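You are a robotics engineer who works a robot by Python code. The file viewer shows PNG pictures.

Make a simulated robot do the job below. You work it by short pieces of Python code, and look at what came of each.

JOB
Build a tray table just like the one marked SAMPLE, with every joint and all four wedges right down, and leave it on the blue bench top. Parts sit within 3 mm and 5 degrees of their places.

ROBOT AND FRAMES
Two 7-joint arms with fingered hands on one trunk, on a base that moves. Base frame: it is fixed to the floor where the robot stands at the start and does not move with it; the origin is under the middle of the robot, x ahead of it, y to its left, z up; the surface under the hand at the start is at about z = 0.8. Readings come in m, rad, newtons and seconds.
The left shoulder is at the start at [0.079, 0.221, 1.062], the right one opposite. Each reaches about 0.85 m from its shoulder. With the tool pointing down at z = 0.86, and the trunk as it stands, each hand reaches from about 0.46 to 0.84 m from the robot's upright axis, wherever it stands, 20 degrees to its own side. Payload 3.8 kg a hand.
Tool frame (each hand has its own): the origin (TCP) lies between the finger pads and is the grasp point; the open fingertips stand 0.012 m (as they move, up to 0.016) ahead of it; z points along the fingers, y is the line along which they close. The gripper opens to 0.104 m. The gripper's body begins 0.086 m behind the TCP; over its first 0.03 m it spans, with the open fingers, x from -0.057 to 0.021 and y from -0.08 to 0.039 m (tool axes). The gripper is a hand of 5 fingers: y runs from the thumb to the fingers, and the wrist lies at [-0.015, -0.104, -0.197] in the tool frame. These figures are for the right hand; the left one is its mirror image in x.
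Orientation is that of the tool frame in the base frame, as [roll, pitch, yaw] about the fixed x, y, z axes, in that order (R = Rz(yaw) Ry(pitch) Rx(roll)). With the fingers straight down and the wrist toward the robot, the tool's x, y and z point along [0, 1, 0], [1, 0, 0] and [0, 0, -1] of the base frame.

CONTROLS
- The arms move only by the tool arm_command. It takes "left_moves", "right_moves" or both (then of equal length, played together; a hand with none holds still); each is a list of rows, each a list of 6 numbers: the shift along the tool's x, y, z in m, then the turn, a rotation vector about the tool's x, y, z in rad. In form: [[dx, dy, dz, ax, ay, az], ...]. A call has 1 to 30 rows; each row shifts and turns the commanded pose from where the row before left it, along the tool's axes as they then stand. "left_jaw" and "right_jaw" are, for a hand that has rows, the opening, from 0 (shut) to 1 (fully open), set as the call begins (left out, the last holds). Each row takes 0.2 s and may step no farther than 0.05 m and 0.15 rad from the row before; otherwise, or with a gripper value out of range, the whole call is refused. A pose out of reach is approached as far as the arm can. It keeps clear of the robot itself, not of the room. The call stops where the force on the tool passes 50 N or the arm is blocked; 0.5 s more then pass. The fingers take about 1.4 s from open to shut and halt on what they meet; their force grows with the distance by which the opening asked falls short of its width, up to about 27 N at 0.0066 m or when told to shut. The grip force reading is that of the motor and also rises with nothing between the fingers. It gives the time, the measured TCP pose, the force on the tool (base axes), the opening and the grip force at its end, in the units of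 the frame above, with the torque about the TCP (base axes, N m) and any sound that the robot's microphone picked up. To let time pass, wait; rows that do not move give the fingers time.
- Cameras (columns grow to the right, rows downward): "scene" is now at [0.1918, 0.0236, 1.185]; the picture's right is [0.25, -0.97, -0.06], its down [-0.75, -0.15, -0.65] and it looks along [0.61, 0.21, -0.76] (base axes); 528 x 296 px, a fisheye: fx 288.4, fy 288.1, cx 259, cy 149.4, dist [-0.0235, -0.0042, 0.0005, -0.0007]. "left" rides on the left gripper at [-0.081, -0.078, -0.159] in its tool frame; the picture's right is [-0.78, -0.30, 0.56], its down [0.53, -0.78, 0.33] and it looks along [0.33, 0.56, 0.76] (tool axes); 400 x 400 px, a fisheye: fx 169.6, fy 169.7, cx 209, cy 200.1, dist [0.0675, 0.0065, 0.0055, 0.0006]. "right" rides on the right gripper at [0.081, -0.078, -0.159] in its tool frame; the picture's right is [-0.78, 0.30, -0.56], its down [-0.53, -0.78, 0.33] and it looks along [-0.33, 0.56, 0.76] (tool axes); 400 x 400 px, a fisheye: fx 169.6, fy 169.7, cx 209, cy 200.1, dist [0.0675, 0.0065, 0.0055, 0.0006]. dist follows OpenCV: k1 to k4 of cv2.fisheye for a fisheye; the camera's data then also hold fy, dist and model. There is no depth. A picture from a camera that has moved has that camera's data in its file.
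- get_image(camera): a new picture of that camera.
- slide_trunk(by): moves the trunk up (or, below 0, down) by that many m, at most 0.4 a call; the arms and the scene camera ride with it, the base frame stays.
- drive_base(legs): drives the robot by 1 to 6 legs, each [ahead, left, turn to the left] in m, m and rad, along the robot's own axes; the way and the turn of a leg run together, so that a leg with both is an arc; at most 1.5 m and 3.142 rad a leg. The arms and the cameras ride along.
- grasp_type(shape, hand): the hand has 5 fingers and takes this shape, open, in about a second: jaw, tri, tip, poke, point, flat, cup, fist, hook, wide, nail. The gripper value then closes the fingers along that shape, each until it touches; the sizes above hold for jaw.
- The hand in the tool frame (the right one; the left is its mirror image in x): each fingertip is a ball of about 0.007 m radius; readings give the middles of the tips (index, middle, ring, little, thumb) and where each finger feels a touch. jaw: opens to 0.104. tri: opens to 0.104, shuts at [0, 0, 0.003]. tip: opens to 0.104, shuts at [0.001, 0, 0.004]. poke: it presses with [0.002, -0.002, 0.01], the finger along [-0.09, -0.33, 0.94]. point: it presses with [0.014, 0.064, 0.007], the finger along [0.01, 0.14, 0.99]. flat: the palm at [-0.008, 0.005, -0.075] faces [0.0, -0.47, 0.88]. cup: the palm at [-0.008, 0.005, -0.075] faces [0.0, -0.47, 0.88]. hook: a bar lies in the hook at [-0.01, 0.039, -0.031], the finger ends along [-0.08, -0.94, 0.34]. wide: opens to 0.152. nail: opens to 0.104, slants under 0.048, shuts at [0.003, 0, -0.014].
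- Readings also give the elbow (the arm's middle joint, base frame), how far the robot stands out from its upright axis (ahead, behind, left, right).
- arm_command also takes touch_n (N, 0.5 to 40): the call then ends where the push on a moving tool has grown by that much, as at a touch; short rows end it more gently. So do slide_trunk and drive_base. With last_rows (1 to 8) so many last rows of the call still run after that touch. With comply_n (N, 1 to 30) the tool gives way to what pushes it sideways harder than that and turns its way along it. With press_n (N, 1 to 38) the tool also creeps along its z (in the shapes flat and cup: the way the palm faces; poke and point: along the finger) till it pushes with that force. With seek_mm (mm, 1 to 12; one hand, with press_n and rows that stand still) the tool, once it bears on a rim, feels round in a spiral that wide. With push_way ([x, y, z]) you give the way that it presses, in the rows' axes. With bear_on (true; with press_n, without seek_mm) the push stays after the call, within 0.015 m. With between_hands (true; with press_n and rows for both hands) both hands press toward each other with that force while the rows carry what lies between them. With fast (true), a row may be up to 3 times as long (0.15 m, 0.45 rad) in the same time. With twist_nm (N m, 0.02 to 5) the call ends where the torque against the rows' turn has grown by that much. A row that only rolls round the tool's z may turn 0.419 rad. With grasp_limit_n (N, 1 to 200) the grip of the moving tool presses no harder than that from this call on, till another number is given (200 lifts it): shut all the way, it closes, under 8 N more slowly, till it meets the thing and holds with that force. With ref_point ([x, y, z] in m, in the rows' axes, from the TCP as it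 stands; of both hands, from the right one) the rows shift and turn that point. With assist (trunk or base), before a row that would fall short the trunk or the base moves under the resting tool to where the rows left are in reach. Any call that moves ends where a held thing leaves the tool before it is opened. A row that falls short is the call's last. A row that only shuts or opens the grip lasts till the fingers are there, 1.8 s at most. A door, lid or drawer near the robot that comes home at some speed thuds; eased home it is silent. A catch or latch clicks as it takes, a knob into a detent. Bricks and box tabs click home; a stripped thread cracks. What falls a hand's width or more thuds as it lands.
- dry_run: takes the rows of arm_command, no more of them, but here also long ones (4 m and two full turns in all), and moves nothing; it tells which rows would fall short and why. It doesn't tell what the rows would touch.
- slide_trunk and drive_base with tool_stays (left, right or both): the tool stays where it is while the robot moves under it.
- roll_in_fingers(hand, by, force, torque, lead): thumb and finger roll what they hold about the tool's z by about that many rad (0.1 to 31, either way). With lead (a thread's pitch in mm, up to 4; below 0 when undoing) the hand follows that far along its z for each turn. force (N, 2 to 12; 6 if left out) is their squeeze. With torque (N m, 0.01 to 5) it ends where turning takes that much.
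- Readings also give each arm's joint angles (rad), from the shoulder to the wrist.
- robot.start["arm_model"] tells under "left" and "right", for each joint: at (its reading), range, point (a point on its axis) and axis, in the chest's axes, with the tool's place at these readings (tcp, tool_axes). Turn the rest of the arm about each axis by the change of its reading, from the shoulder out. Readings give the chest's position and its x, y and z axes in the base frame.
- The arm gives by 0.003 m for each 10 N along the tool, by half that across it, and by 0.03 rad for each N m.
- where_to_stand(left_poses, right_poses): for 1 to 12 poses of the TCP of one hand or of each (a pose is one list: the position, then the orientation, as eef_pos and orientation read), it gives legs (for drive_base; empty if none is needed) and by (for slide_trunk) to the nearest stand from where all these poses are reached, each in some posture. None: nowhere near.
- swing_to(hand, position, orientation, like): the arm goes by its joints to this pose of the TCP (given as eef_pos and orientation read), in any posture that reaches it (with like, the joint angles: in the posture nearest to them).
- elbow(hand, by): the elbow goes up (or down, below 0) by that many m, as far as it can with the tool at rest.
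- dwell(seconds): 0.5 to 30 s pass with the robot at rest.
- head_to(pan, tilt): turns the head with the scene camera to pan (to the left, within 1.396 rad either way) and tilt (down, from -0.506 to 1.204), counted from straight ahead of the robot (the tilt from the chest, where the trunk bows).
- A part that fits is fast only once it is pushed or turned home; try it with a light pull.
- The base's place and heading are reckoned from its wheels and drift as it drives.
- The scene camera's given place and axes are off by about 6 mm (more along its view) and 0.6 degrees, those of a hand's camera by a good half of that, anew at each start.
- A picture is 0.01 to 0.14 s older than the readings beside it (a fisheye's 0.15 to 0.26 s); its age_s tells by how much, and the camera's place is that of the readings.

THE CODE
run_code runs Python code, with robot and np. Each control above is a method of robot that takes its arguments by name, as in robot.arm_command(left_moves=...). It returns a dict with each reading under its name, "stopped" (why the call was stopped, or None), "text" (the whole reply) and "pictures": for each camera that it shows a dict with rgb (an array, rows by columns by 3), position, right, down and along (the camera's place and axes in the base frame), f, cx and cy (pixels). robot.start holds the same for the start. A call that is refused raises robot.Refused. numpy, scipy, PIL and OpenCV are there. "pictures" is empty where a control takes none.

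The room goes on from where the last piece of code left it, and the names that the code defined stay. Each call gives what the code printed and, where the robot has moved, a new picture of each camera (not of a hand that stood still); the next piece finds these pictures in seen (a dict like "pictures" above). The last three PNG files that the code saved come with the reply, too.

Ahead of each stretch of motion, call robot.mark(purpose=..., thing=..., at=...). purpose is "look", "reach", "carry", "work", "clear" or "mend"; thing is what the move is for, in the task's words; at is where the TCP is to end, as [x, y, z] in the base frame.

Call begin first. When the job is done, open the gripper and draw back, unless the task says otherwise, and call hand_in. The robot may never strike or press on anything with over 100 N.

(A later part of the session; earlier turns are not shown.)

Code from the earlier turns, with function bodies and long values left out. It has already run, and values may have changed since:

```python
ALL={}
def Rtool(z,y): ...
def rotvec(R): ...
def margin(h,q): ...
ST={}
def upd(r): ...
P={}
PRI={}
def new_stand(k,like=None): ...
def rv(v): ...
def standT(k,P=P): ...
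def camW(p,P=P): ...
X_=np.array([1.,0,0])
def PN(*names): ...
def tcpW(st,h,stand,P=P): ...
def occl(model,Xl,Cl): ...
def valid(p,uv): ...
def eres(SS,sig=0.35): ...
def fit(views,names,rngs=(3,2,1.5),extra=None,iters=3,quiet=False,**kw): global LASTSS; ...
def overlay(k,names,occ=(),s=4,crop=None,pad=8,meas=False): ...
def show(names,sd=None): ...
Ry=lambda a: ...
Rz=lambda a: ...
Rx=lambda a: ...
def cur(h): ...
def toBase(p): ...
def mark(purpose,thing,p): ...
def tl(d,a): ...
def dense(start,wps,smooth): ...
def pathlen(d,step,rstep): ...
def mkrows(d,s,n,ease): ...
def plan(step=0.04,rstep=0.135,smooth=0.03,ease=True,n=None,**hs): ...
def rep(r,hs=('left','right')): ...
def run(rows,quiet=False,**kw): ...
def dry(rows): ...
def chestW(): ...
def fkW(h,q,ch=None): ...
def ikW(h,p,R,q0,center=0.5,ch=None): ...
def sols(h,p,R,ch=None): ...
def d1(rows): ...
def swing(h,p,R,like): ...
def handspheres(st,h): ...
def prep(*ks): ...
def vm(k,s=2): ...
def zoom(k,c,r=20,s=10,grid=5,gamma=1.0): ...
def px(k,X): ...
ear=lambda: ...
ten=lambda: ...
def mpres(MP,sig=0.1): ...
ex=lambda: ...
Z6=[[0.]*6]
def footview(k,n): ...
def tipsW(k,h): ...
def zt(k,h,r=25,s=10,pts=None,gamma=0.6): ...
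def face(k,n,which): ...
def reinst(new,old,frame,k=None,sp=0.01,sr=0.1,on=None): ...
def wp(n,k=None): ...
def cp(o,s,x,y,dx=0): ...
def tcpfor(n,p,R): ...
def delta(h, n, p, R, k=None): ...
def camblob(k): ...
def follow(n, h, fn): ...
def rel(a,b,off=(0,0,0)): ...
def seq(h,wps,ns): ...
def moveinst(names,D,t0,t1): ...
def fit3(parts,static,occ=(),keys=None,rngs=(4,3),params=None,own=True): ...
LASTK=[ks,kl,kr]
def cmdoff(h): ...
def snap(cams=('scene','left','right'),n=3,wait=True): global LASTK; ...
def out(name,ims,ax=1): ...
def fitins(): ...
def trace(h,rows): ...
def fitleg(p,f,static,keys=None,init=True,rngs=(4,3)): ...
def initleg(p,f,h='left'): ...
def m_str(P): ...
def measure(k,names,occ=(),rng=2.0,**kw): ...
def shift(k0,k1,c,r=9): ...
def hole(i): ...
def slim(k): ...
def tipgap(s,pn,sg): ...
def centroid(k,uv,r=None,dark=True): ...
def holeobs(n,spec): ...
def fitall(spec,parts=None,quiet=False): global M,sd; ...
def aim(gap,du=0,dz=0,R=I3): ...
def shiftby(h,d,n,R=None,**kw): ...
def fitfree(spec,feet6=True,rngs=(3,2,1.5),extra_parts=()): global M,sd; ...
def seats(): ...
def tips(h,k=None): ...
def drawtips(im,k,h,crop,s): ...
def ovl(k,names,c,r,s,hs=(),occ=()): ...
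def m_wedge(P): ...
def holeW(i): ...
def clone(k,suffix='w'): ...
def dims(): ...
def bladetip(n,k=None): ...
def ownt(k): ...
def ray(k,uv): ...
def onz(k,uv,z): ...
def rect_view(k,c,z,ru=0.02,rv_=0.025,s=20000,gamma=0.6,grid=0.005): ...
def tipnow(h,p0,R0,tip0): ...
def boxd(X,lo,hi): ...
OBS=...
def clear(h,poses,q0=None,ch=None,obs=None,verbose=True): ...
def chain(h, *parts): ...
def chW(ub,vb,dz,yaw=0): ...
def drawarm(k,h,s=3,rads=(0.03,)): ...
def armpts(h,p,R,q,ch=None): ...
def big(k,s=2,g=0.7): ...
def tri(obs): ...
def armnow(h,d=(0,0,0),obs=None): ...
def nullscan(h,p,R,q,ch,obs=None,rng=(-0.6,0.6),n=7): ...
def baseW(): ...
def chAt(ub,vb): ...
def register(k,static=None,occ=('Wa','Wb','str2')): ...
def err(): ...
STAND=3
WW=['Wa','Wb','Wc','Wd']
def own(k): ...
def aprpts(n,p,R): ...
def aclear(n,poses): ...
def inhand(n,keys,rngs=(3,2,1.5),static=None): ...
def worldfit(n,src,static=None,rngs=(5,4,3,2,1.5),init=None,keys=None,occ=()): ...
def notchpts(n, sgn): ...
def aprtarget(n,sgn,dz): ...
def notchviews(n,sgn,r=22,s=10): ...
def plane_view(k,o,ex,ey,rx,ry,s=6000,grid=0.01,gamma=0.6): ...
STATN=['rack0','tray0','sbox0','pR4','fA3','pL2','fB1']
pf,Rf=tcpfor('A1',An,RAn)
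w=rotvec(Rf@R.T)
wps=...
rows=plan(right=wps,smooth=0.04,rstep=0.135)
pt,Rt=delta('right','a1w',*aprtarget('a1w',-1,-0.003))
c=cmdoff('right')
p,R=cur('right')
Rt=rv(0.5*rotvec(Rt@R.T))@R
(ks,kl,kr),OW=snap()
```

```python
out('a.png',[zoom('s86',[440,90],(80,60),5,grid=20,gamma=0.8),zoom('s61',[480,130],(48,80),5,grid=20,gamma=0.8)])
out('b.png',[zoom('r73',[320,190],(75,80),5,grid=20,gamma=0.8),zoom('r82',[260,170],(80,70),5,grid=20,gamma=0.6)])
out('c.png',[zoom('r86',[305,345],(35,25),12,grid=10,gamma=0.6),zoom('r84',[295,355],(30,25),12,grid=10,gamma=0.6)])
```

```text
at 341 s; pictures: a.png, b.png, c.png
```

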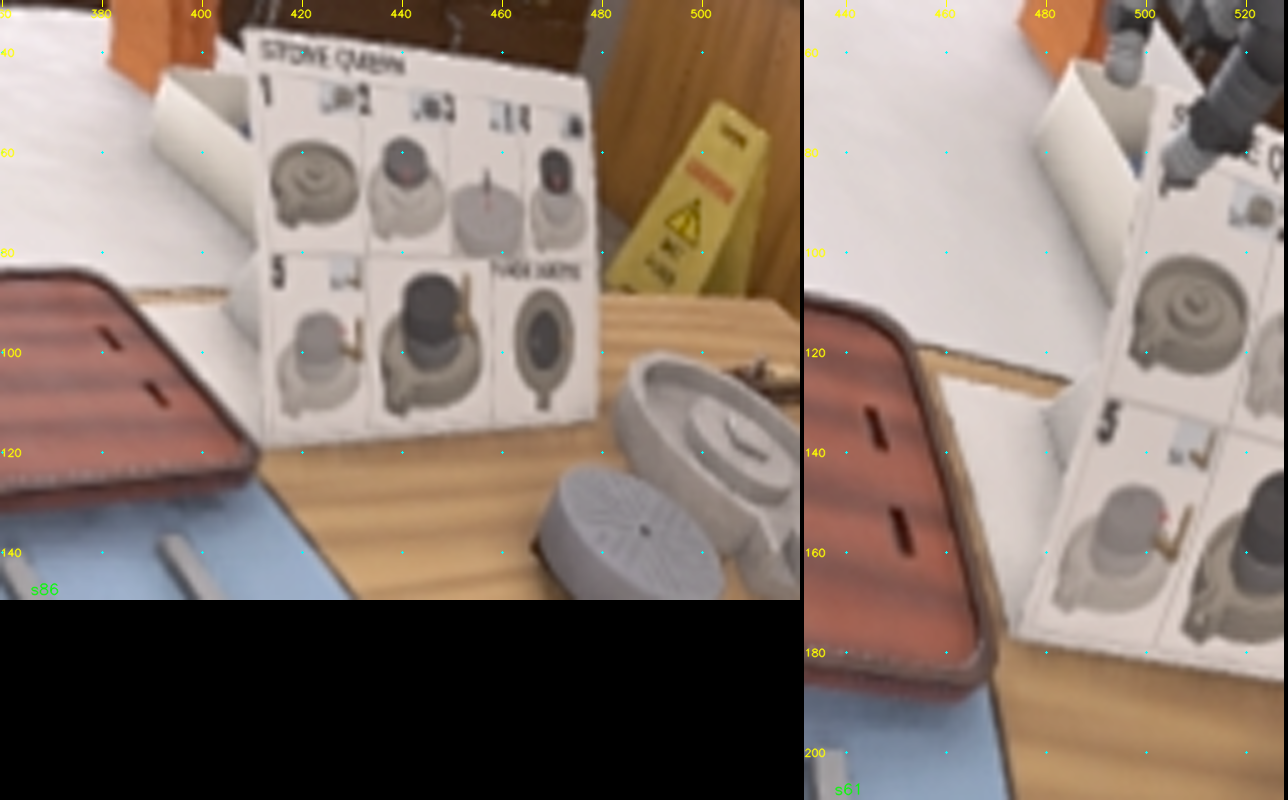

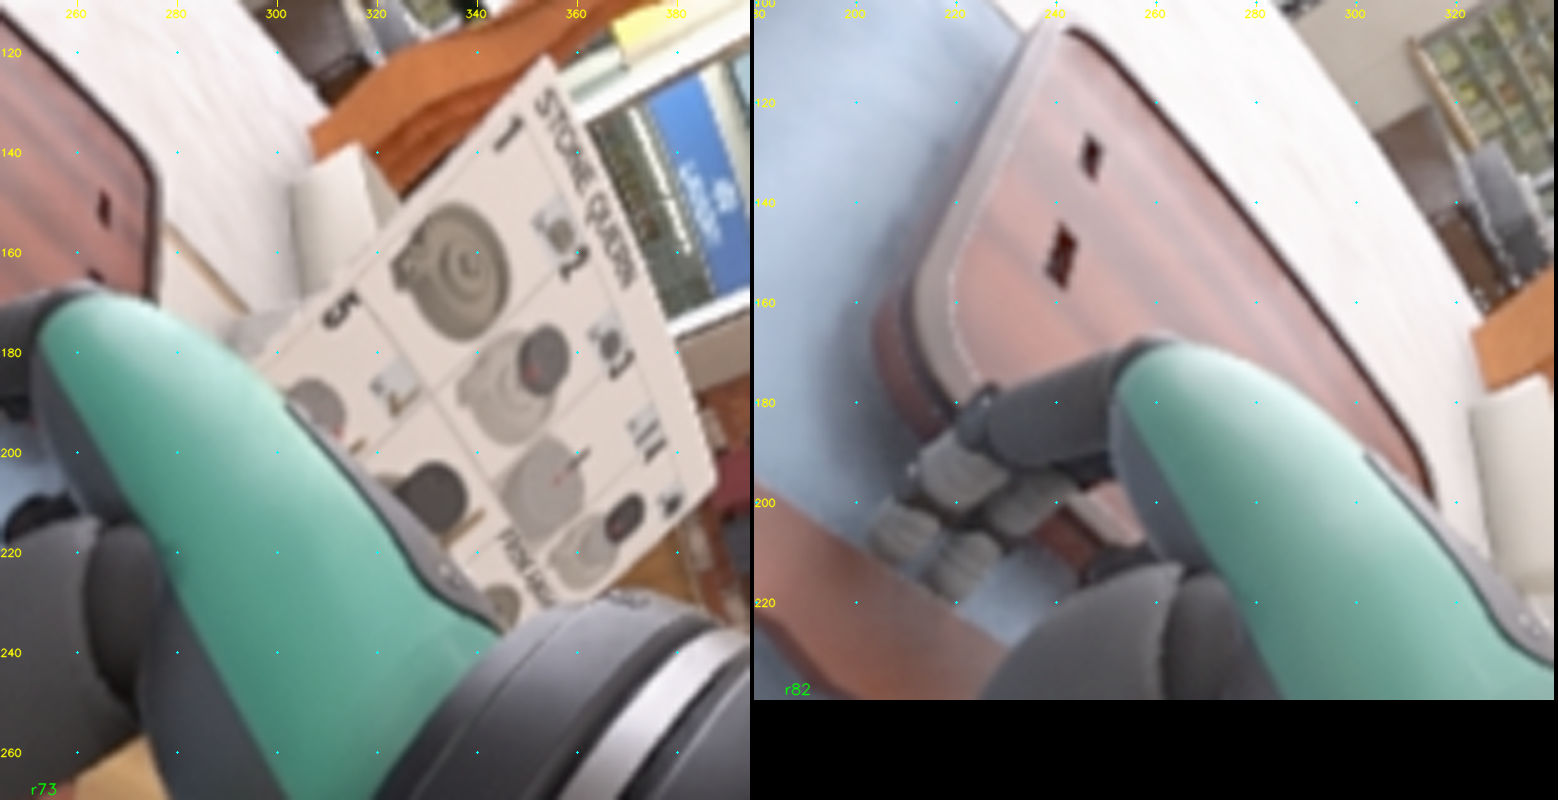

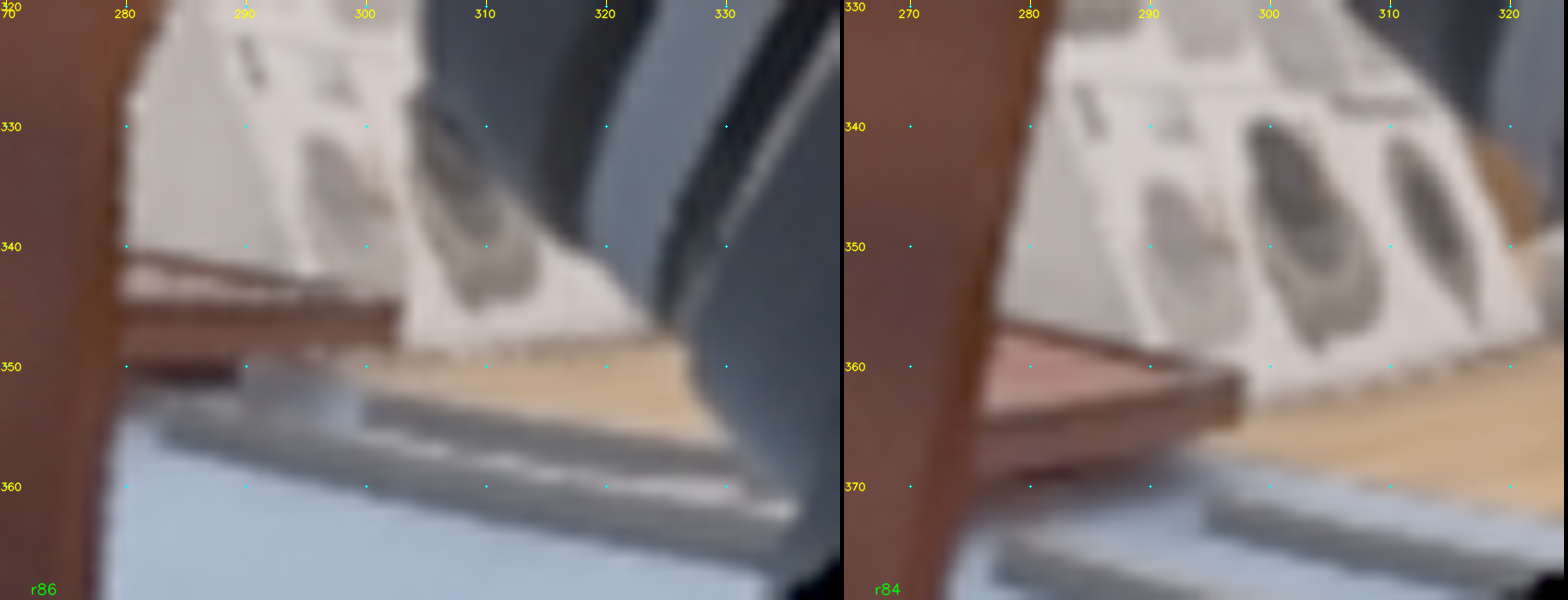

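```python
print('BL',tri({'s86':(412.3,119),'s61':(472.5,177)}),onz('s86',(412.3,119),0.8),onz('s61',(472.5,177),0.8))
print('TL',tri({'s86':(408.3,35.3),'r73':(354,120.5)}))
print('TR',tri({'s86':(477,44.5),'r73':(388.5,205)}));print('BR',onz('s86',(479,113),0.8))
print('base far-left',onz('s61',(458.5,125),0.803),'prop',tri({'s86':(404.5,90),'s61':(479.5,132)}))
print('riser',onz('r86',(289.5,351.7),0.8),onz('r86',(280,352),0.8),onz('r84',(285,370.5),0.8),camW(ALL['r86'])[1])
print('quern',onz('s86',(466,139),0.8),onz('s86',(470,127),0.84),onz('s86',(484,108),0.83))
print('bench right edge',onz('s86',(411,124),0.8),onz('s86',(431,149),0.8))
lows=[]
for k in ALL:
    if k[0] in 'lr' and not k.endswith('w'):
        Rc,tc=camW(ALL[k]);q=px(k,np.array([0.6,-0.45,0.81]));d=np.array([0.6,-0.45,0.81])-tc
        if valid(ALL[k],q[None])[0]: lows.append((round(float(-d[2]/np.linalg.norm(d)),2),round(float(np.linalg.norm(d)),2),k))
print(sorted(lows)[:14])
```

```text
BL [ 0.60107656 -0.72930926  0.81404158] [ 0.6171498  -0.74807877  0.8       ] [ 0.61259104 -0.74077164  0.8       ]
TL [ 0.76110764 -0.73937491  1.06608682]
TR [ 0.76850866 -1.16809349  1.07002684]
BR [ 0.62403921 -1.18231919  0.8       ]
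base far-left [ 0.79867163 -0.73930717  0.803     ] prop [ 0.74761023 -0.78394637  0.84086283]
riser [ 0.59034612 -0.63551852  0.8       ] [ 0.59056349 -0.5624783   0.8       ] [ 0.56988972 -0.60754437  0.8       ] [0.18851204 0.10844462 0.89202671]
quern [ 0.47983348 -0.93625476  0.8       ] [ 0.49923736 -0.9538733   0.84      ] [ 0.62056823 -1.19976949  0.83      ]
bench right edge [ 0.59053463 -0.723277    0.8       ] [ 0.45927087 -0.72482596  0.8       ]
[(0.12, 0.7, 'r86'), (0.18, 0.7, 'r85'), (0.18, 0.93, 'l11'), (0.18, 0.93, 'l12'), (0.18, 0.93, 'l13'), (0.18, 0.93, 'l14'), (0.18, 0.93, 'l15'), (0.18, 0.93, 'l16'), (0.18, 0.93, 'l17'), (0.18, 0.93, 'l18'), (0.18, 0.93, 'l19'), (0.18, 0.93, 'l21'), (0.18, 0.93, 'l22'), (0.18, 0.93, 'l23')]
at 341 s; pictures: none, as the robot has not moved
```

```python
def Rhook(h,phi):
    s=1 if h=='right' else -1;a=np.radians(phi);return Rtool([0,s*np.sin(a),-np.cos(a)],[0,-s*np.cos(a),-np.sin(a)])
for phi in(10,20,30):
  for nm,(uc,vc,z),(ub,vb) in(('pick',(0.55,-0.519,0.82),(0.02,-0.519)),('place',(0.414,0.026,0.99),(-0.09,0.026))):
    ch=chAt(ub,vb)
    for h in('right','left'):
        s=1 if h=='right' else -1;Rh=Rhook(h,phi);tip=np.array([uc,vc-s*0.167,z-0.012]);p=tip-Rh@[-s*0.015,0.015,-0.012]
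        S_=sorted(sols(h,p,Rh,ch),key=lambda q:-margin(h,q).min())[:2]
        print(phi,nm,h,' | '.join('%s m%.2f elb%s wr%s'%(np.round(q,1),margin(h,q).min(),np.round(fkW(h,q,ch)[2][3],2),np.round(fkW(h,q,ch)[2][5],2)) for q in S_))
print('battens',onz('s86',(361.5,141.5),0.8165),onz('s86',(394,137),0.8165))
out('a.png',[rect_view('r81',[0.42,-0.53],0.8165,0.17,0.12,s=3000,grid=0.02)])
```

```text
10 pick right [ 1.3  0.4 -1.6  1.1  1.  -1.6  2.4] m0.37 elb[ 0.32 -0.81  1.11] wr[ 0.55 -0.6   1.01] | [ 1.1  0.3 -1.2  1.1  0.7 -1.8  2.3] m0.22 elb[ 0.3  -0.8   1.06] wr[ 0.55 -0.6   1.01]
10 pick left [ 1.3  0.3 -1.6  1.1  1.  -1.6  2.4] m0.37 elb[ 0.32 -0.23  1.11] wr[ 0.55 -0.44  1.01] | [ 1.1  0.3 -1.2  1.1  0.7 -1.8  2.3] m0.22 elb[ 0.3  -0.23  1.06] wr[ 0.55 -0.44  1.01]
10 place right [ 1.9  0.5 -2.   1.5  1.5 -1.7  2.6] m0.32 elb[ 0.21 -0.3   1.27] wr[ 0.41 -0.06  1.18]
10 place left [ 1.9  0.4 -2.   1.5  1.6 -1.7  2.6] m0.32 elb[0.21 0.35 1.27] wr[0.41 0.11 1.18]
20 pick right [ 1.2  0.5 -1.5  1.2  1.1 -1.6  2.4] m0.45 elb[ 0.31 -0.84  1.11] wr[ 0.55 -0.64  1.02] | [ 1.1  0.4 -1.2  1.2  0.8 -1.7  2.3] m0.33 elb[ 0.29 -0.83  1.07] wr[ 0.55 -0.64  1.02]
20 pick left [ 1.2  0.4 -1.5  1.2  1.1 -1.6  2.4] m0.45 elb[ 0.31 -0.2   1.11] wr[ 0.55 -0.4   1.02] | [ 1.1  0.4 -1.2  1.2  0.8 -1.7  2.3] m0.33 elb[ 0.29 -0.21  1.07] wr[ 0.55 -0.4   1.02]
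20 place right [ 1.8  0.6 -1.8  1.6  1.5 -1.6  2.5] m0.37 elb[ 0.2  -0.34  1.24] wr[ 0.41 -0.09  1.19]
20 place left [ 1.8  0.6 -1.8  1.5  1.5 -1.6  2.5] m0.37 elb[0.2  0.39 1.25] wr[0.41 0.14 1.19]
30 pick right [ 1.2  0.6 -1.4  1.3  1.1 -1.5  2.3] m0.53 elb[ 0.29 -0.87  1.1 ] wr[ 0.55 -0.68  1.03] | [ 1.   0.5 -1.1  1.3  0.9 -1.6  2.2] m0.42 elb[ 0.28 -0.86  1.06] wr[ 0.55 -0.68  1.03]
30 pick left [ 1.2  0.5 -1.4  1.3  1.1 -1.5  2.3] m0.53 elb[ 0.29 -0.17  1.1 ] wr[ 0.55 -0.36  1.03] | [ 1.   0.5 -1.1  1.3  0.9 -1.6  2.2] m0.42 elb[ 0.28 -0.18  1.06] wr[ 0.55 -0.36  1.03]
30 place right [ 1.7  0.7 -1.6  1.6  1.5 -1.6  2.5] m0.40 elb[ 0.18 -0.36  1.22] wr[ 0.41 -0.13  1.2 ] | [-1.   2.6  0.9  1.6  1.9 -1.3  2.4] m0.01 elb[ 0.18 -0.33  1.31] wr[ 0.41 -0.13  1.2 ]
30 place left [ 1.7  0.7 -1.7  1.6  1.5 -1.6  2.5] m0.41 elb[0.18 0.42 1.22] wr[0.41 0.18 1.2 ] | [-1.1  2.6  0.9  1.6  1.9 -1.3  2.4] m0.00 elb[0.18 0.39 1.31] wr[0.41 0.18 1.2 ]
battens [ 0.5151305  -0.47307449  0.8165    ] [ 0.51814528 -0.5953771   0.8165    ]
at 341 s; pictures: a.png
```

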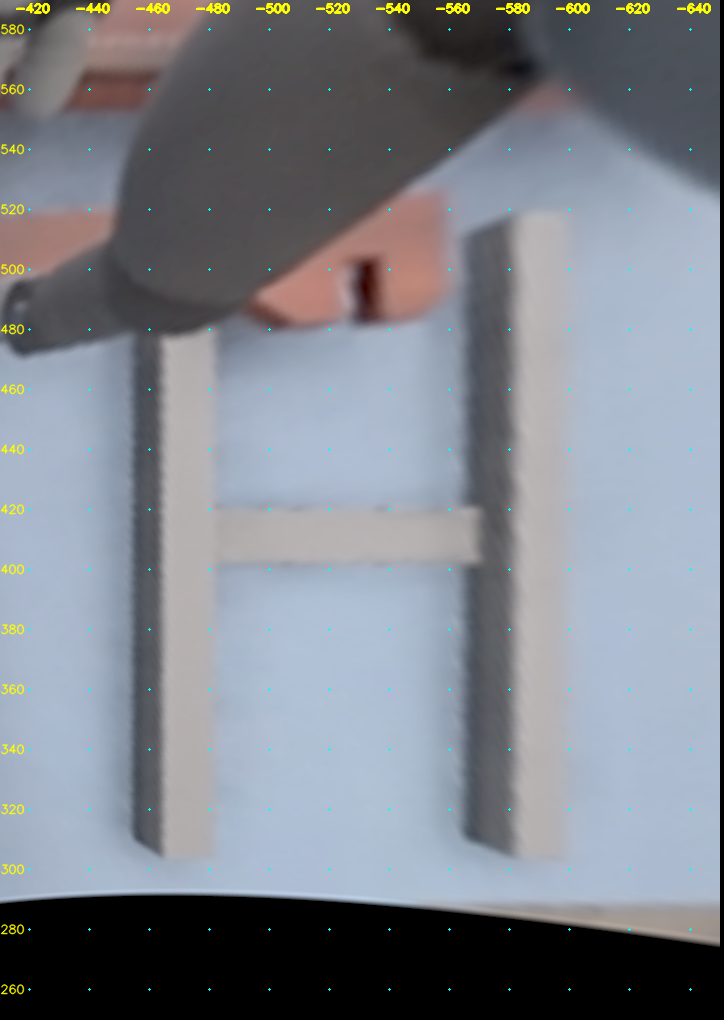

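```python
p,R=cur('right')
mark('clear','second apron',p+[-0.035,0,0])
r=run({'right_moves':Z6},right_jaw=0.42,quiet=True)
r=run(seq('right',[(p+[-0.035,0,0.001],R)],[2]),quiet=True)
mark('reach','tray top',[0.55,-0.33,0.82])
r=upd(robot.grasp_type(shape='hook',hand='left'));rep(r,['left']);print(ST['left_fingertips'])
(ks,kl,kr),OW=snap()
Rh,th_=tcpW(ST,'left',STAND)
out('a.png',[plane_view(ks,th_,Rh[:,1],-Rh[:,2],(-0.08,0.09),(-0.02,0.14),s=4000),plane_view(kr,th_,Rh[:,1],-Rh[:,2],(-0.08,0.09),(-0.02,0.14),s=4000)]);out('b.png',[zoom(kl,[190,215],50,8,grid=100,gamma=0.6)])
```

```text
t 345.3 stopped: None
  left [ 379.3  299.5 1036.3] z [-0.001 -0.367 -0.93 ] y [ 1.     0.003 -0.002] F [0.7 0.6 0.2] T [ 0.02 -0.04  0.06] open 0.0399 grip 0.2 q [ 1.41  1.4  -1.3   1.71  1.66 -0.89  0.39]
[[-0.008, 0.0337, -0.016], [0.0099, 0.0382, -0.0082], [0.0282, 0.0347, -0.0145], [0.0468, 0.0257, -0.0278], [-0.049, 0.0489, -0.0418]]
at 346 s; pictures: scene, right, left, a.png, b.png
```

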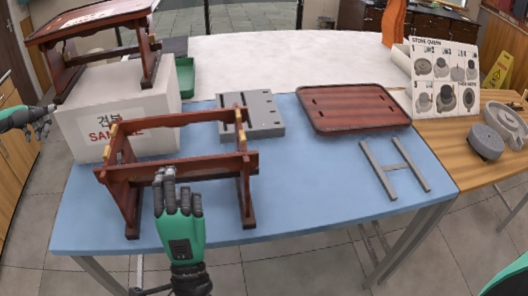

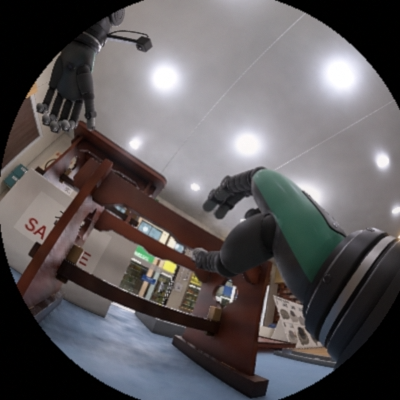

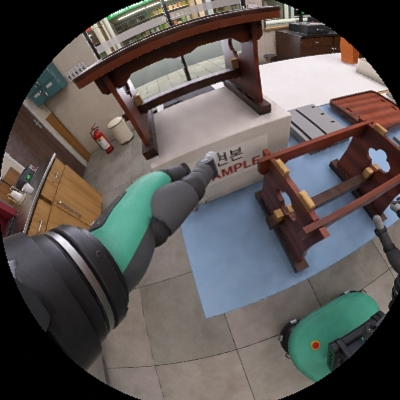

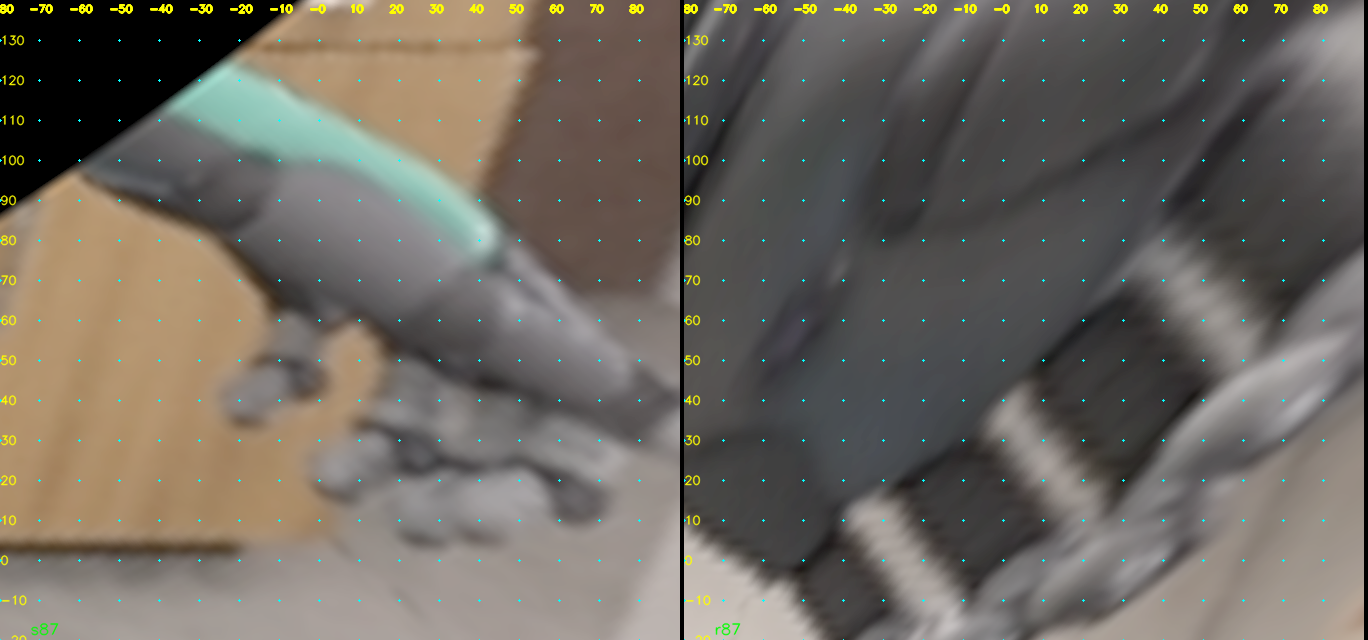

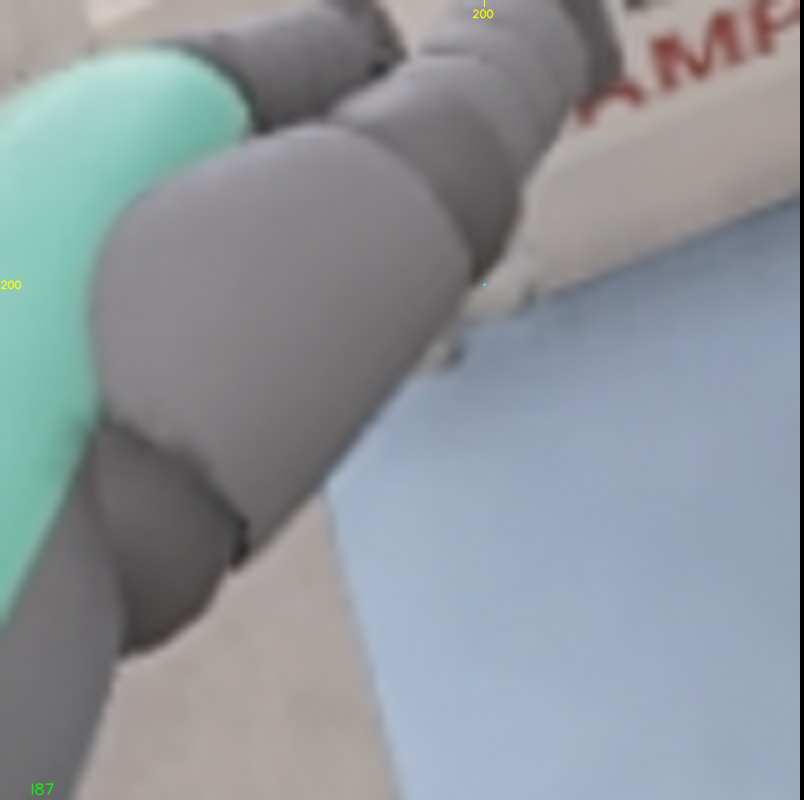

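```python
def Rfork(h,tau,yaw=0):
    s=1 if h=='right' else -1;a=np.radians(tau);return rv([0,0,yaw])@Rtool([0,s*np.cos(a),-np.sin(a)],[0,-s*np.sin(a),-np.cos(a)])
def forktcp(h,tip,R): return np.asarray(tip)-R@[(-0.011 if h=='right' else 0.011),0.0592,0.0025]
OBS['aN']=([0.337,-0.134,0.95],[0.348,0.186,0.992]);OBS['strR']=([0.40,-0.146,0.86],[0.426,-0.1,0.905])
OBS['card']=([0.70,-1.2,0.96],[0.8,-0.738,1.07]);OBS['card2']=([0.655,-1.2,0.88],[0.8,-0.738,0.96]);OBS['card3']=([0.613,-1.2,0.8],[0.8,-0.738,0.88])
ob={k:v for k,v in OBS.items() if k not in('tray','bench')}
for tau in(22,28,35):
  for nm,(uc,vc,z),(ub,vb) in(('pick',(0.545,-0.519,0.82),(0.0,-0.519)),('high',(0.49,-0.519,1.04),(0.0,-0.519)),('place',(0.414,0.026,0.99),(-0.09,0.026))):
    ch=chAt(ub,vb)
    for h in('right','left'):
        s=1 if h=='right' else -1;Rh=Rfork(h,tau);p=forktcp(h,[uc,vc-s*0.167,z-0.011],Rh)
        S_=sorted(sols(h,p,Rh,ch),key=lambda q:-margin(h,q).min())[:2]
        print(tau,nm,h,' | '.join('%s m%.2f elb%s c%s'%(np.round(q,1),margin(h,q).min(),np.round(fkW(h,q,ch)[2][3],2),'%.3f %s %s'%clear(h,[(p,Rh)],q,ch,ob,False)[0][0]) for q in S_))
Rp=Rtool(tl(X_,18),X_)
for u in(0.553,0.42):
    ch=chAt(0,-0.519);print(u,[(np.round(q,1),round(margin('right',q).min(),2)) for q in sols('right',np.array([u,-0.508,0.838]),Rp,ch)][:3])
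```

```text
22 pick right [ 1.   0.7 -1.   1.2  1.6 -1.3  1.9] m0.72 elb[ 0.23 -0.91  1.08] c0.021 cam card2 | [ 0.9  0.7 -0.8  1.2  1.5 -1.4  1.9] m0.62 elb[ 0.22 -0.9   1.06] c0.021 cam card2
22 pick left [ 1.   0.7 -1.   1.2  1.6 -1.3  1.9] m0.72 elb[ 0.23 -0.13  1.08] c0.029 elb pR | [ 0.9  0.6 -0.8  1.2  1.5 -1.4  1.9] m0.62 elb[ 0.22 -0.14  1.06] c0.022 elb pR
22 high right [ 1.3  1.  -1.   1.7  1.9 -1.5  2.2] m0.49 elb[ 0.21 -0.97  1.17] c0.167 cam card | [-0.8  2.2  0.8  1.7  2.4 -1.1  2. ] m0.31 elb[ 0.2  -0.96  1.31] c0.167 cam card
22 high left [ 1.4  1.  -1.1  1.7  1.9 -1.5  2.2] m0.50 elb[ 0.21 -0.07  1.17] c0.157 knuck aF | [-0.9  2.2  0.9  1.7  2.4 -1.1  2. ] m0.30 elb[ 0.2  -0.08  1.31] c0.157 knuck aF
22 place right [ 1.2  0.9 -1.   1.6  1.8 -1.5  2.2] m0.53 elb[ 0.12 -0.41  1.14] c0.075 knuck pR | [-0.9  2.3  0.8  1.6  2.5 -1.   1.9] m0.22 elb[ 0.13 -0.4   1.3 ] c0.075 knuck pR
22 place left [ 1.2  0.9 -1.   1.6  1.8 -1.5  2.2] m0.53 elb[0.12 0.47 1.14] c0.050 cam samp | [-1.   2.3  0.8  1.6  2.5 -1.   1.9] m0.20 elb[0.13 0.46 1.3 ] c0.050 cam samp
28 pick right [ 1.   0.7 -1.1  1.3  1.5 -1.3  2. ] m0.70 elb[ 0.24 -0.91  1.09] c0.030 cam card2 | [ 0.9  0.6 -0.9  1.3  1.4 -1.4  2. ] m0.60 elb[ 0.23 -0.9   1.06] c0.030 cam card2
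28 pick left [ 1.   0.7 -1.1  1.2  1.5 -1.3  2. ] m0.70 elb[ 0.24 -0.13  1.09] c0.043 elb pR | [ 0.9  0.6 -0.9  1.2  1.4 -1.4  2. ] m0.60 elb[ 0.23 -0.14  1.06] c0.035 elb pR
28 high right [ 1.5  1.  -1.2  1.7  1.8 -1.5  2.3] m0.47 elb[ 0.22 -0.96  1.19] c0.175 cam card | [-0.8  2.3  0.8  1.7  2.4 -1.1  2.1] m0.31 elb[ 0.21 -0.95  1.32] c0.175 cam card
28 high left [ 1.5  1.  -1.2  1.7  1.8 -1.5  2.3] m0.48 elb[ 0.22 -0.07  1.19] c0.167 knuck aF | [-0.8  2.3  0.9  1.7  2.4 -1.1  2.1] m0.28 elb[ 0.21 -0.09  1.32] c0.167 knuck aF
28 place right [ 1.3  0.9 -1.1  1.6  1.7 -1.5  2.2] m0.50 elb[ 0.13 -0.41  1.16] c0.071 knuck pR | [-0.9  2.3  0.8  1.6  2.4 -1.   2. ] m0.24 elb[ 0.13 -0.39  1.31] c0.071 knuck pR
28 place left [ 1.3  0.9 -1.1  1.6  1.7 -1.5  2.2] m0.51 elb[0.13 0.46 1.16] c0.050 cam samp | [-0.9  2.3  0.8  1.6  2.4 -1.   2. ] m0.22 elb[0.13 0.45 1.31] c0.050 cam samp
35 pick right [ 1.1  0.7 -1.2  1.3  1.4 -1.3  2.1] m0.67 elb[ 0.25 -0.9   1.09] c0.033 cam card | [ 1.   0.6 -0.9  1.3  1.3 -1.4  2. ] m0.57 elb[ 0.24 -0.89  1.07] c0.033 cam card
35 pick left [ 1.1  0.7 -1.2  1.3  1.4 -1.3  2.1] m0.67 elb[ 0.25 -0.14  1.09] c0.060 elb pR | [ 1.   0.6 -1.   1.3  1.3 -1.4  2. ] m0.57 elb[ 0.24 -0.15  1.07] c0.051 elb aN
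35 high right [ 1.6  0.9 -1.3  1.7  1.8 -1.6  2.3] m0.45 elb[ 0.23 -0.95  1.21] c0.182 cam card | [-0.8  2.3  0.9  1.7  2.3 -1.2  2.2] m0.24 elb[ 0.22 -0.94  1.33] c0.182 cam card
35 high left [ 1.6  0.9 -1.3  1.7  1.8 -1.6  2.4] m0.45 elb[ 0.23 -0.08  1.21] c0.179 knuck aF | [-0.8  2.3  0.9  1.7  2.3 -1.2  2.2] m0.22 elb[ 0.22 -0.1   1.33] c0.179 knuck aF
35 place right [ 1.4  0.9 -1.2  1.6  1.7 -1.5  2.3] m0.48 elb[ 0.15 -0.4   1.18] c0.067 knuck pR | [-0.9  2.4  0.8  1.6  2.3 -1.1  2.1] m0.20 elb[ 0.14 -0.38  1.32] c0.067 knuck pR
35 place left [ 1.4  0.9 -1.3  1.6  1.7 -1.5  2.3] m0.48 elb[0.15 0.45 1.18] c0.050 cam samp | [-0.9  2.4  0.8  1.6  2.3 -1.1  2.1] m0.17 elb[0.14 0.43 1.32] c0.050 cam samp
0.553 [(array([ 0.5,  0.2, -0.8,  1.6, -0.3, -1.2,  1. ]), np.float64(0.57)), (array([ 0.7,  0.3, -1.1,  1.6, -0.2, -1.2,  1.2]), np.float64(0.71)), (array([ 1. ,  0.4, -1.4,  1.6, -0. , -1.2,  1.4]), np.float64(0.78))]
0.42 [(array([ 0.1,  0.2, -0.8,  2. , -0.6, -1.3,  0.9]), np.float64(0.49)), (array([ 0.4,  0.4, -1.1,  2. , -0.4, -1.4,  1.2]), np.float64(0.49)), (array([ 0.8,  0.5, -1.5,  2. , -0.2, -1.5,  1.5]), np.float64(0.48))]
at 346 s; pictures: none, as the robot has not moved
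```

```python
r=upd(robot.grasp_type(shape='jaw',hand='left'));r=upd(robot.grasp_type(shape='jaw',hand='right'));print(ST['left_fingertips'],ST['right_fingertips'])
TAU=33;b=baseW();dB=np.r_[np.array([0.0,-0.519])-b[:2],0];print(dB)
Rfl=Rfork('left',TAU);Rp=Rtool(tl(X_,16),X_)
pl=forktcp('left',[0.50,-0.30,1.06],Rfl)-dB;pr=np.array([0.53,-0.508,1.07])-dB
p,R=cur('right');w=rotvec(Rp@R.T)
wr=[(np.array([0.305,0.015,1.075]),rv(w*0.4)@R),(pr,Rp)]
wl=[(pl+[0,0.03,0.0],Rfl),(pl,Rfl)]
rows=plan(right=wr,left=wl,smooth=0.04);print(len(rows['left_moves']),robot.dry_run(**rows)['text'][:200])
def tipclear(h,poses,obs=None):
    T_=np.array(ST[h+'_fingertips']);return [min((round(float(boxd(T_@R.T+p,lo,hi).min()-0.008),3),k) for k,(lo,hi) in (obs or OBS).items()) for p,R in poses]
for h in('right','left'):
    tr=trace(h,rows[h+'_moves']);res=clear(h,tr,verbose=False)
    for (b_,e,q),a,t_ in list(zip(res,tipclear(h,tr),tr))[::2]: print(h,np.round(t_[0],3),np.round(q,2),'m%.2f e%.3f'%(margin(h,q).min(),e),'%.3f %s %s'%b_,a)
```

```text
[[-0.0058, 0.058, 0.0031], [0.0112, 0.0583, 0.0041], [0.0283, 0.0594, -0.0009], [0.0436, 0.0567, -0.0186], [0.0003, -0.0597, 0.0005]] [[0.0056, 0.0594, 0.0031], [-0.0107, 0.0589, 0.004], [-0.0288, 0.0517, 0.0021], [-0.0426, 0.0488, -0.0149], [-0.0007, -0.0591, -0.0003]]
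[ 0.1530596  -0.46886449  0.        ]
14 every row is in reach
left fingertips at the last pose, as now bent (base frame): [[0.265, 0.298, 1.061], [0.249, 0.29, 1.059], [0.232, 0.287, 1.061], [0.213, 0.294, 1.074], [0.285, 0.237, 1.16]]
righ
right [0.302 0.026 0.986] [ 0.37  0.16 -1.22  1.55 -1.92 -1.31  1.85] m0.56 e0.000 0.087 knuck aN (0.035, 'aN')
right [0.303 0.021 1.025] [ 0.35  0.2  -1.18  1.84 -1.62 -1.19  1.53] m0.60 e0.000 0.095 knuck aN (0.039, 'aN')
right [0.306 0.016 1.06 ] [ 0.39  0.18 -1.13  2.04 -1.26 -1.22  1.2 ] m0.47 e0.000 0.118 knuck pR (0.05, 'aN')
right [0.318 0.005 1.074] [ 0.48  0.14 -1.06  2.13 -0.93 -1.35  0.98] m0.39 e0.000 0.123 knuck pR (0.057, 'aN')
right [ 0.336 -0.008  1.073] [ 0.58  0.13 -0.96  2.13 -0.63 -1.49  0.86] m0.38 e0.000 0.117 knuck pR (0.053, 'aN')
right [ 0.354 -0.022  1.072] [ 0.74  0.14 -0.88  2.07 -0.31 -1.64  0.83] m0.37 e0.000 0.117 knuck pR (0.052, 'aN')
right [ 0.373 -0.036  1.07 ] [ 1.15  0.35 -1.06  1.96  0.26 -1.7   1.12] m0.31 e0.000 0.118 knuck pR (0.055, 'aN')
left [0.378 0.293 1.04 ] [ 1.39  1.38 -1.25  1.72  1.62 -0.95  0.5 ] m0.79 e0.000 0.160 knuck samp (0.109, 'aN')
left [0.375 0.273 1.052] [ 1.4   1.32 -1.21  1.73  1.55 -1.12  0.83] m0.79 e0.000 0.167 knuck samp (0.096, 'aN')
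left [0.372 0.252 1.064] [ 1.49  1.25 -1.25  1.71  1.56 -1.27  1.12] m0.73 e0.000 0.157 knuck aN (0.096, 'aN')
left [0.368 0.231 1.075] [ 1.63  1.19 -1.37  1.67  1.63 -1.38  1.38] m0.63 e0.000 0.148 knuck aN (0.091, 'pL')
left [0.365 0.21  1.087] [ 1.78  1.13 -1.52  1.62  1.75 -1.45  1.62] m0.56 e0.000 0.142 knuck aN (0.076, 'aN')
left [0.361 0.19  1.099] [ 1.87  1.08 -1.62  1.58  1.88 -1.5   1.86] m0.51 e0.000 0.137 knuck aN (0.062, 'aN')
left [0.358 0.156 1.111] [ 1.91  1.02 -1.66  1.56  2.01 -1.53  2.12] m0.48 e0.000 0.128 knuck pL (0.052, 'pL')
at 348 s; pictures: scene, right, left
```

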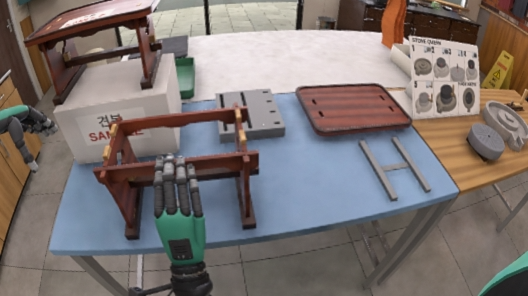

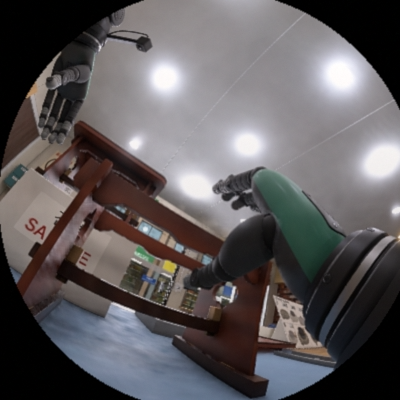

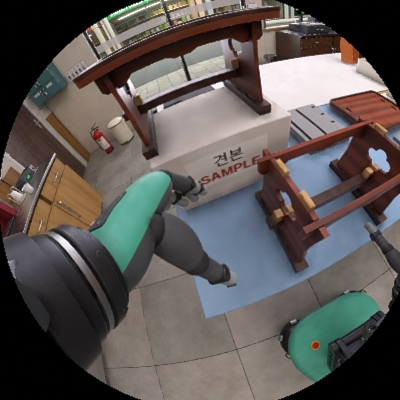

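```python
mark('reach','tray top',[0.553,-0.508,0.838])
r=run(rows,right_jaw=0.27)
ok=True
for t in np.linspace(0,1,6):
    a,b_=armnow('left',dB*t),armnow('right',dB*t);print(a[0],b_[0],tipclear('left',[(cur('left')[0]+dB*t,cur('left')[1])]),tipclear('right',[(cur('right')[0]+dB*t,cur('right')[1])]));ok&=min(a[0][0],b_[0][0])>0.025
if ok:
    r=upd(robot.drive_base(legs=[[float(dB[0]),float(dB[1]),0.0]]));rep(r)
    new_stand(4,like=3);STAND=4
    r=upd(robot.head_to(pan=0.0,tilt=0.72))
    (ks,kl,kr),OW=snap();print(baseW())
    out('a.png',[overlay(ks,['pR4','fA3','rack0','tray0','pL2','sbox0','a1w','a2w'],s=3)])
```

```text
t 351.6 stopped: None
  right [ 376.   -39.8 1069.9] z [ 0.277  0.002 -0.961] y [ 0.961 -0.005  0.277] F [ 0.5 -0.3  1.3] T [-0.02 -0.02  0.02] open 0.0283 grip 0.0 q [ 0.82  0.05 -0.7   1.92 -0.09 -1.75  0.69]
  left [ 358.5  138.6 1110.1] z [-0.007 -0.835 -0.551] y [ 0.001  0.551 -0.835] F [-0.2  0.1  0.6] T [ 0.01 -0.01 -0.01] open 0.0953 grip 0.1 q [ 1.62  0.96 -1.27  1.56  1.84 -1.66  2.21]
  > left joints allow a turn about the tool's z of: [4.014, -1.222]
  > right joints allow a turn about the tool's z of: [0.698, -3.84]
(0.12, 'knuck', 'pL') (0.118, 'knuck', 'pR') [(0.048, 'pL')] [(0.062, 'aN')]
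(0.099, 'cam', 'samp') (0.129, 'knuck', 'pR') [(0.062, 'aN')] [(0.054, 'pR')]
(0.074, 'cam', 'samp') (0.172, 'palm', 'pR') [(0.074, 'aN')] [(0.112, 'aF')]
(0.105, 'cam', 'samp') (0.18, 'upper', 'bench') [(0.048, 'pR')] [(0.19, 'aF')]
(0.115, 'knuck', 'pR') (0.17, 'upper', 'bench') [(0.092, 'aF')] [(0.226, 'tray')]
(0.159, 'knuck', 'aF') (0.164, 'upper', 'bench') [(0.162, 'aF')] [(0.219, 'tray')]
t 355.1 stopped: None
  left [ 516.3 -340.7 1109.7] z [-0.006 -0.835 -0.551] y [ 0.002  0.551 -0.835] F [ 0.7 -0.5 -1. ] T [0.02 0.   0.  ] open 0.0953 grip 0.1 q [ 1.62  0.96 -1.27  1.57  1.84 -1.65  2.21]
  right [ 534.3 -519.  1069.2] z [ 0.276  0.004 -0.961] y [ 0.961 -0.005  0.276] F [-0.4  0.1 -0.3] T [ 0.    0.   -0.01] open 0.0283 grip 0.0 q [ 0.82  0.05 -0.7   1.92 -0.09 -1.75  0.69]
[ 0.00100021 -0.52526887  0.        ]
at 359 s; pictures: scene, right, left, a.png
```

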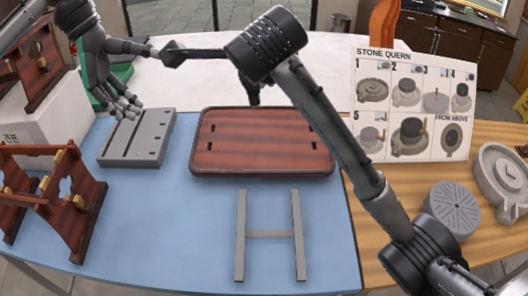

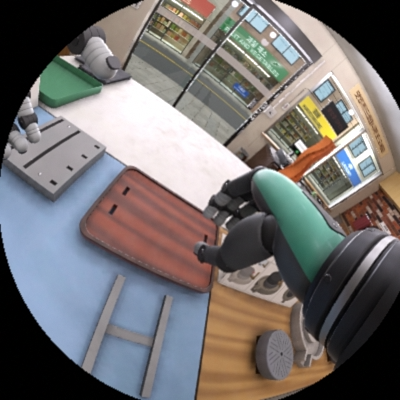

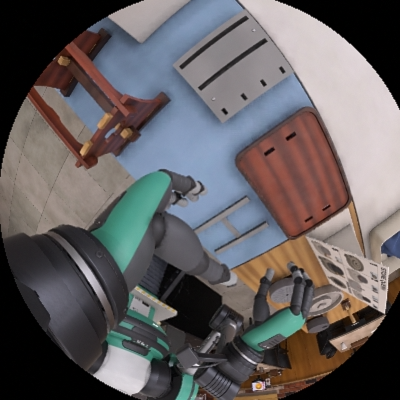

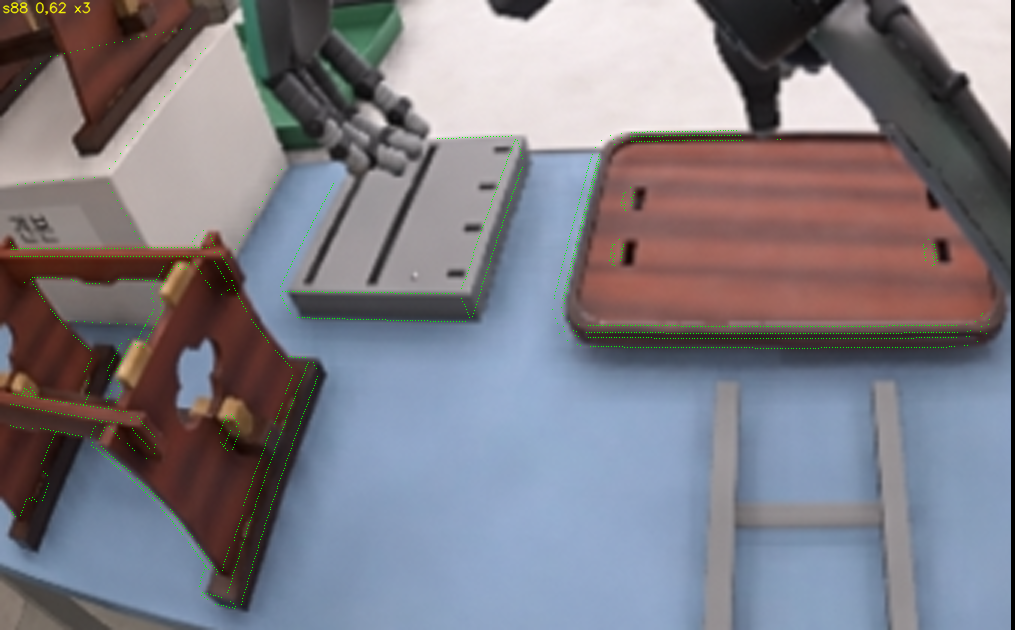

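```python
P['st4.v']+=0.008;PRI['st4.v']=(P['st4.v'],0.006)
STATN=['rack0','tray0','sbox0','pR4','fA3','pL2','fB1','a1w','a2w']
register(4,static=STATN,occ=WW+['str3'])
STATN.remove('tray0')
worldfit('tray0',None,static=STATN,rngs=(2,1.5));wp('tray0');print(baseW(),cur('right')[0],cur('left')[0])
out('a.png',[overlay(ks,['tray0','rack0'],s=4)]);print(ST['right_fingertips'])
for k in ('tray.W','tray.L','tray.T','tray.rw','tray.rh','tray.ml','tray.mw'): print(k,round(P[k]*1000,2),end=' ')
```

```text
n 2371 mad px 0.140
[('st4.u', np.float64(3.56), np.float64(0.75)), ('st4.v', np.float64(13.2), np.float64(0.78)), ('st4.a', np.float64(-2.3), np.float64(1.27))]
s88 [np.float64(-1.09), np.float64(0.47), np.float64(0.5), np.float64(-2.68), np.float64(-0.64), np.float64(-2.08)]
l88 [np.float64(0.25), np.float64(1.21), np.float64(0.37), np.float64(-7.24), np.float64(3.47), np.float64(-1.85)]
r88 [np.float64(0.87), np.float64(-1.59), np.float64(-0.18), np.float64(-5.49), np.float64(0.56), np.float64(4.02)]
n 2385 mad px 0.139
sd [0.3, 0.2, 0.4, 1.7, 1.9, 1.4]
s88 [-1.19, 0.87, 0.06, -2.62, -1.15, -2.3]
l88 [0.52, 1.6, 0.51, -8.18, 3.85, -1.21]
r88 [-1.59, -0.56, 0.17, -3.71, 0.66, -2.61]
tray0 [ 678.9 -518.8  821.7] rot mrad [-4.2  4.2 -9.2]
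[ 0.0013708  -0.51294612  0.        ] [ 0.53306304 -0.50545116  1.0697    ] [ 0.51550928 -0.32629009  1.1107    ]
[[0.0064, 0.0211, 0.0035], [-0.011, 0.0208, 0.0039], [-0.0273, 0.021, 0.0008], [-0.0419, 0.0238, -0.0118], [0.0005, -0.0217, 0.0028]]
tray.W 261.12 tray.L 353.84 tray.T 11.38 tray.rw 7.23 tray.rh 6.08 tray.ml 31.78 tray.mw 9.83 def m_tray(P): # z=0 at underside
at 359 s; pictures: a.png
```

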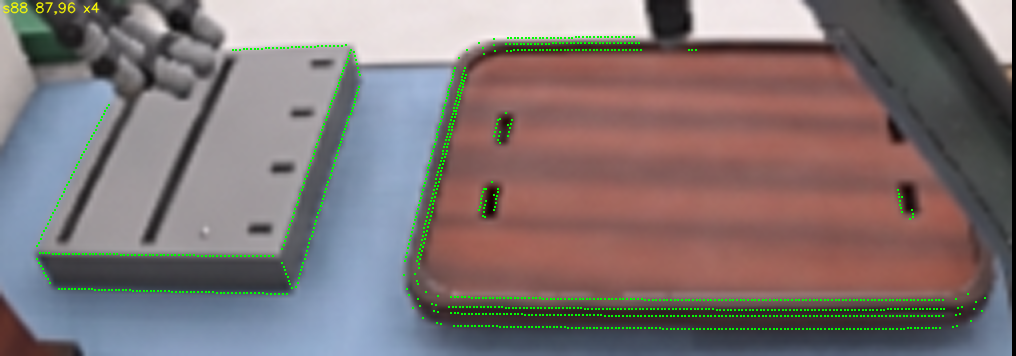

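```python
Rp=rv([0,0,-0.008])@Rtool(tl(X_,16),X_);pg=np.array([0.5512,-0.514,0.841])
rows=plan(right=[(pg+[-0.004,0,0.08],Rp),(pg+[0,0,0.025],Rp)]);print(robot.dry_run(**rows)['text'][:60])
r=run(rows,right_jaw=0.25)
(ks,kl,kr),OW=snap()
VV={kk:(STATN+['tray0'],WW+['str3']) for kk in LASTK+['s88','l88','r88']};nm=['st4.%s'%a for a in 'uva']
sd=fit(VV,nm+PN('tray0')+[n for kk in VV for n in PN('o_'+kk)],rngs=(3,2,1.5))
print([(n,round(P[n]*1000,2)) for n in nm])
for kk in VV: print(kk,[round(float(P[n])*1000,2) for n in PN('o_'+kk)])
wp('tray0');print(cur('right')[0])
out('a.png',[overlay(kr,['tray0'],s=4)]);out('b.png',[overlay(kl,['tray0','rack0'],s=5)])
```

```text
every row is in reach
right fingertips at the last pose, as 
t 362.9 stopped: None
  right [ 551.7 -513.8  865.9] z [ 0.276  0.002 -0.961] y [ 0.961 -0.005  0.276] F [-0.5 -0.7 -0.2] T [-0.01 -0.01  0.  ] open 0.0283 grip 0.1 q [ 0.62  0.27 -0.93  1.7  -0.17 -1.27  1.01]
  > right joints allow a turn about the tool's z of: [1.396, -3.142]
n 4950 mad px 0.136
[('st4.u', np.float64(3.76)), ('st4.v', np.float64(15.27)), ('st4.a', np.float64(-5.09))]
s89 [-0.49, 0.17, -0.43, -2.89, -1.44, -1.07]
l89 [0.18, 0.83, 0.48, -7.61, 2.75, -0.1]
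r89 [-1.26, -0.2, -0.57, 3.43, -2.72, -5.64]
s88 [0.5, -0.5, 0.76, -4.03, -0.97, 1.12]
l88 [0.91, 0.96, 0.35, -7.65, 3.84, 1.18]
r88 [0.19, -1.12, 0.51, -6.5, 0.13, 2.16]
tray0 [ 677.1 -519.6  823.5] rot mrad [ -5.2  -3.6 -10. ]
[ 0.54980765 -0.51485695  0.8671    ]
at 365 s; pictures: scene, right, a.png, b.png
```

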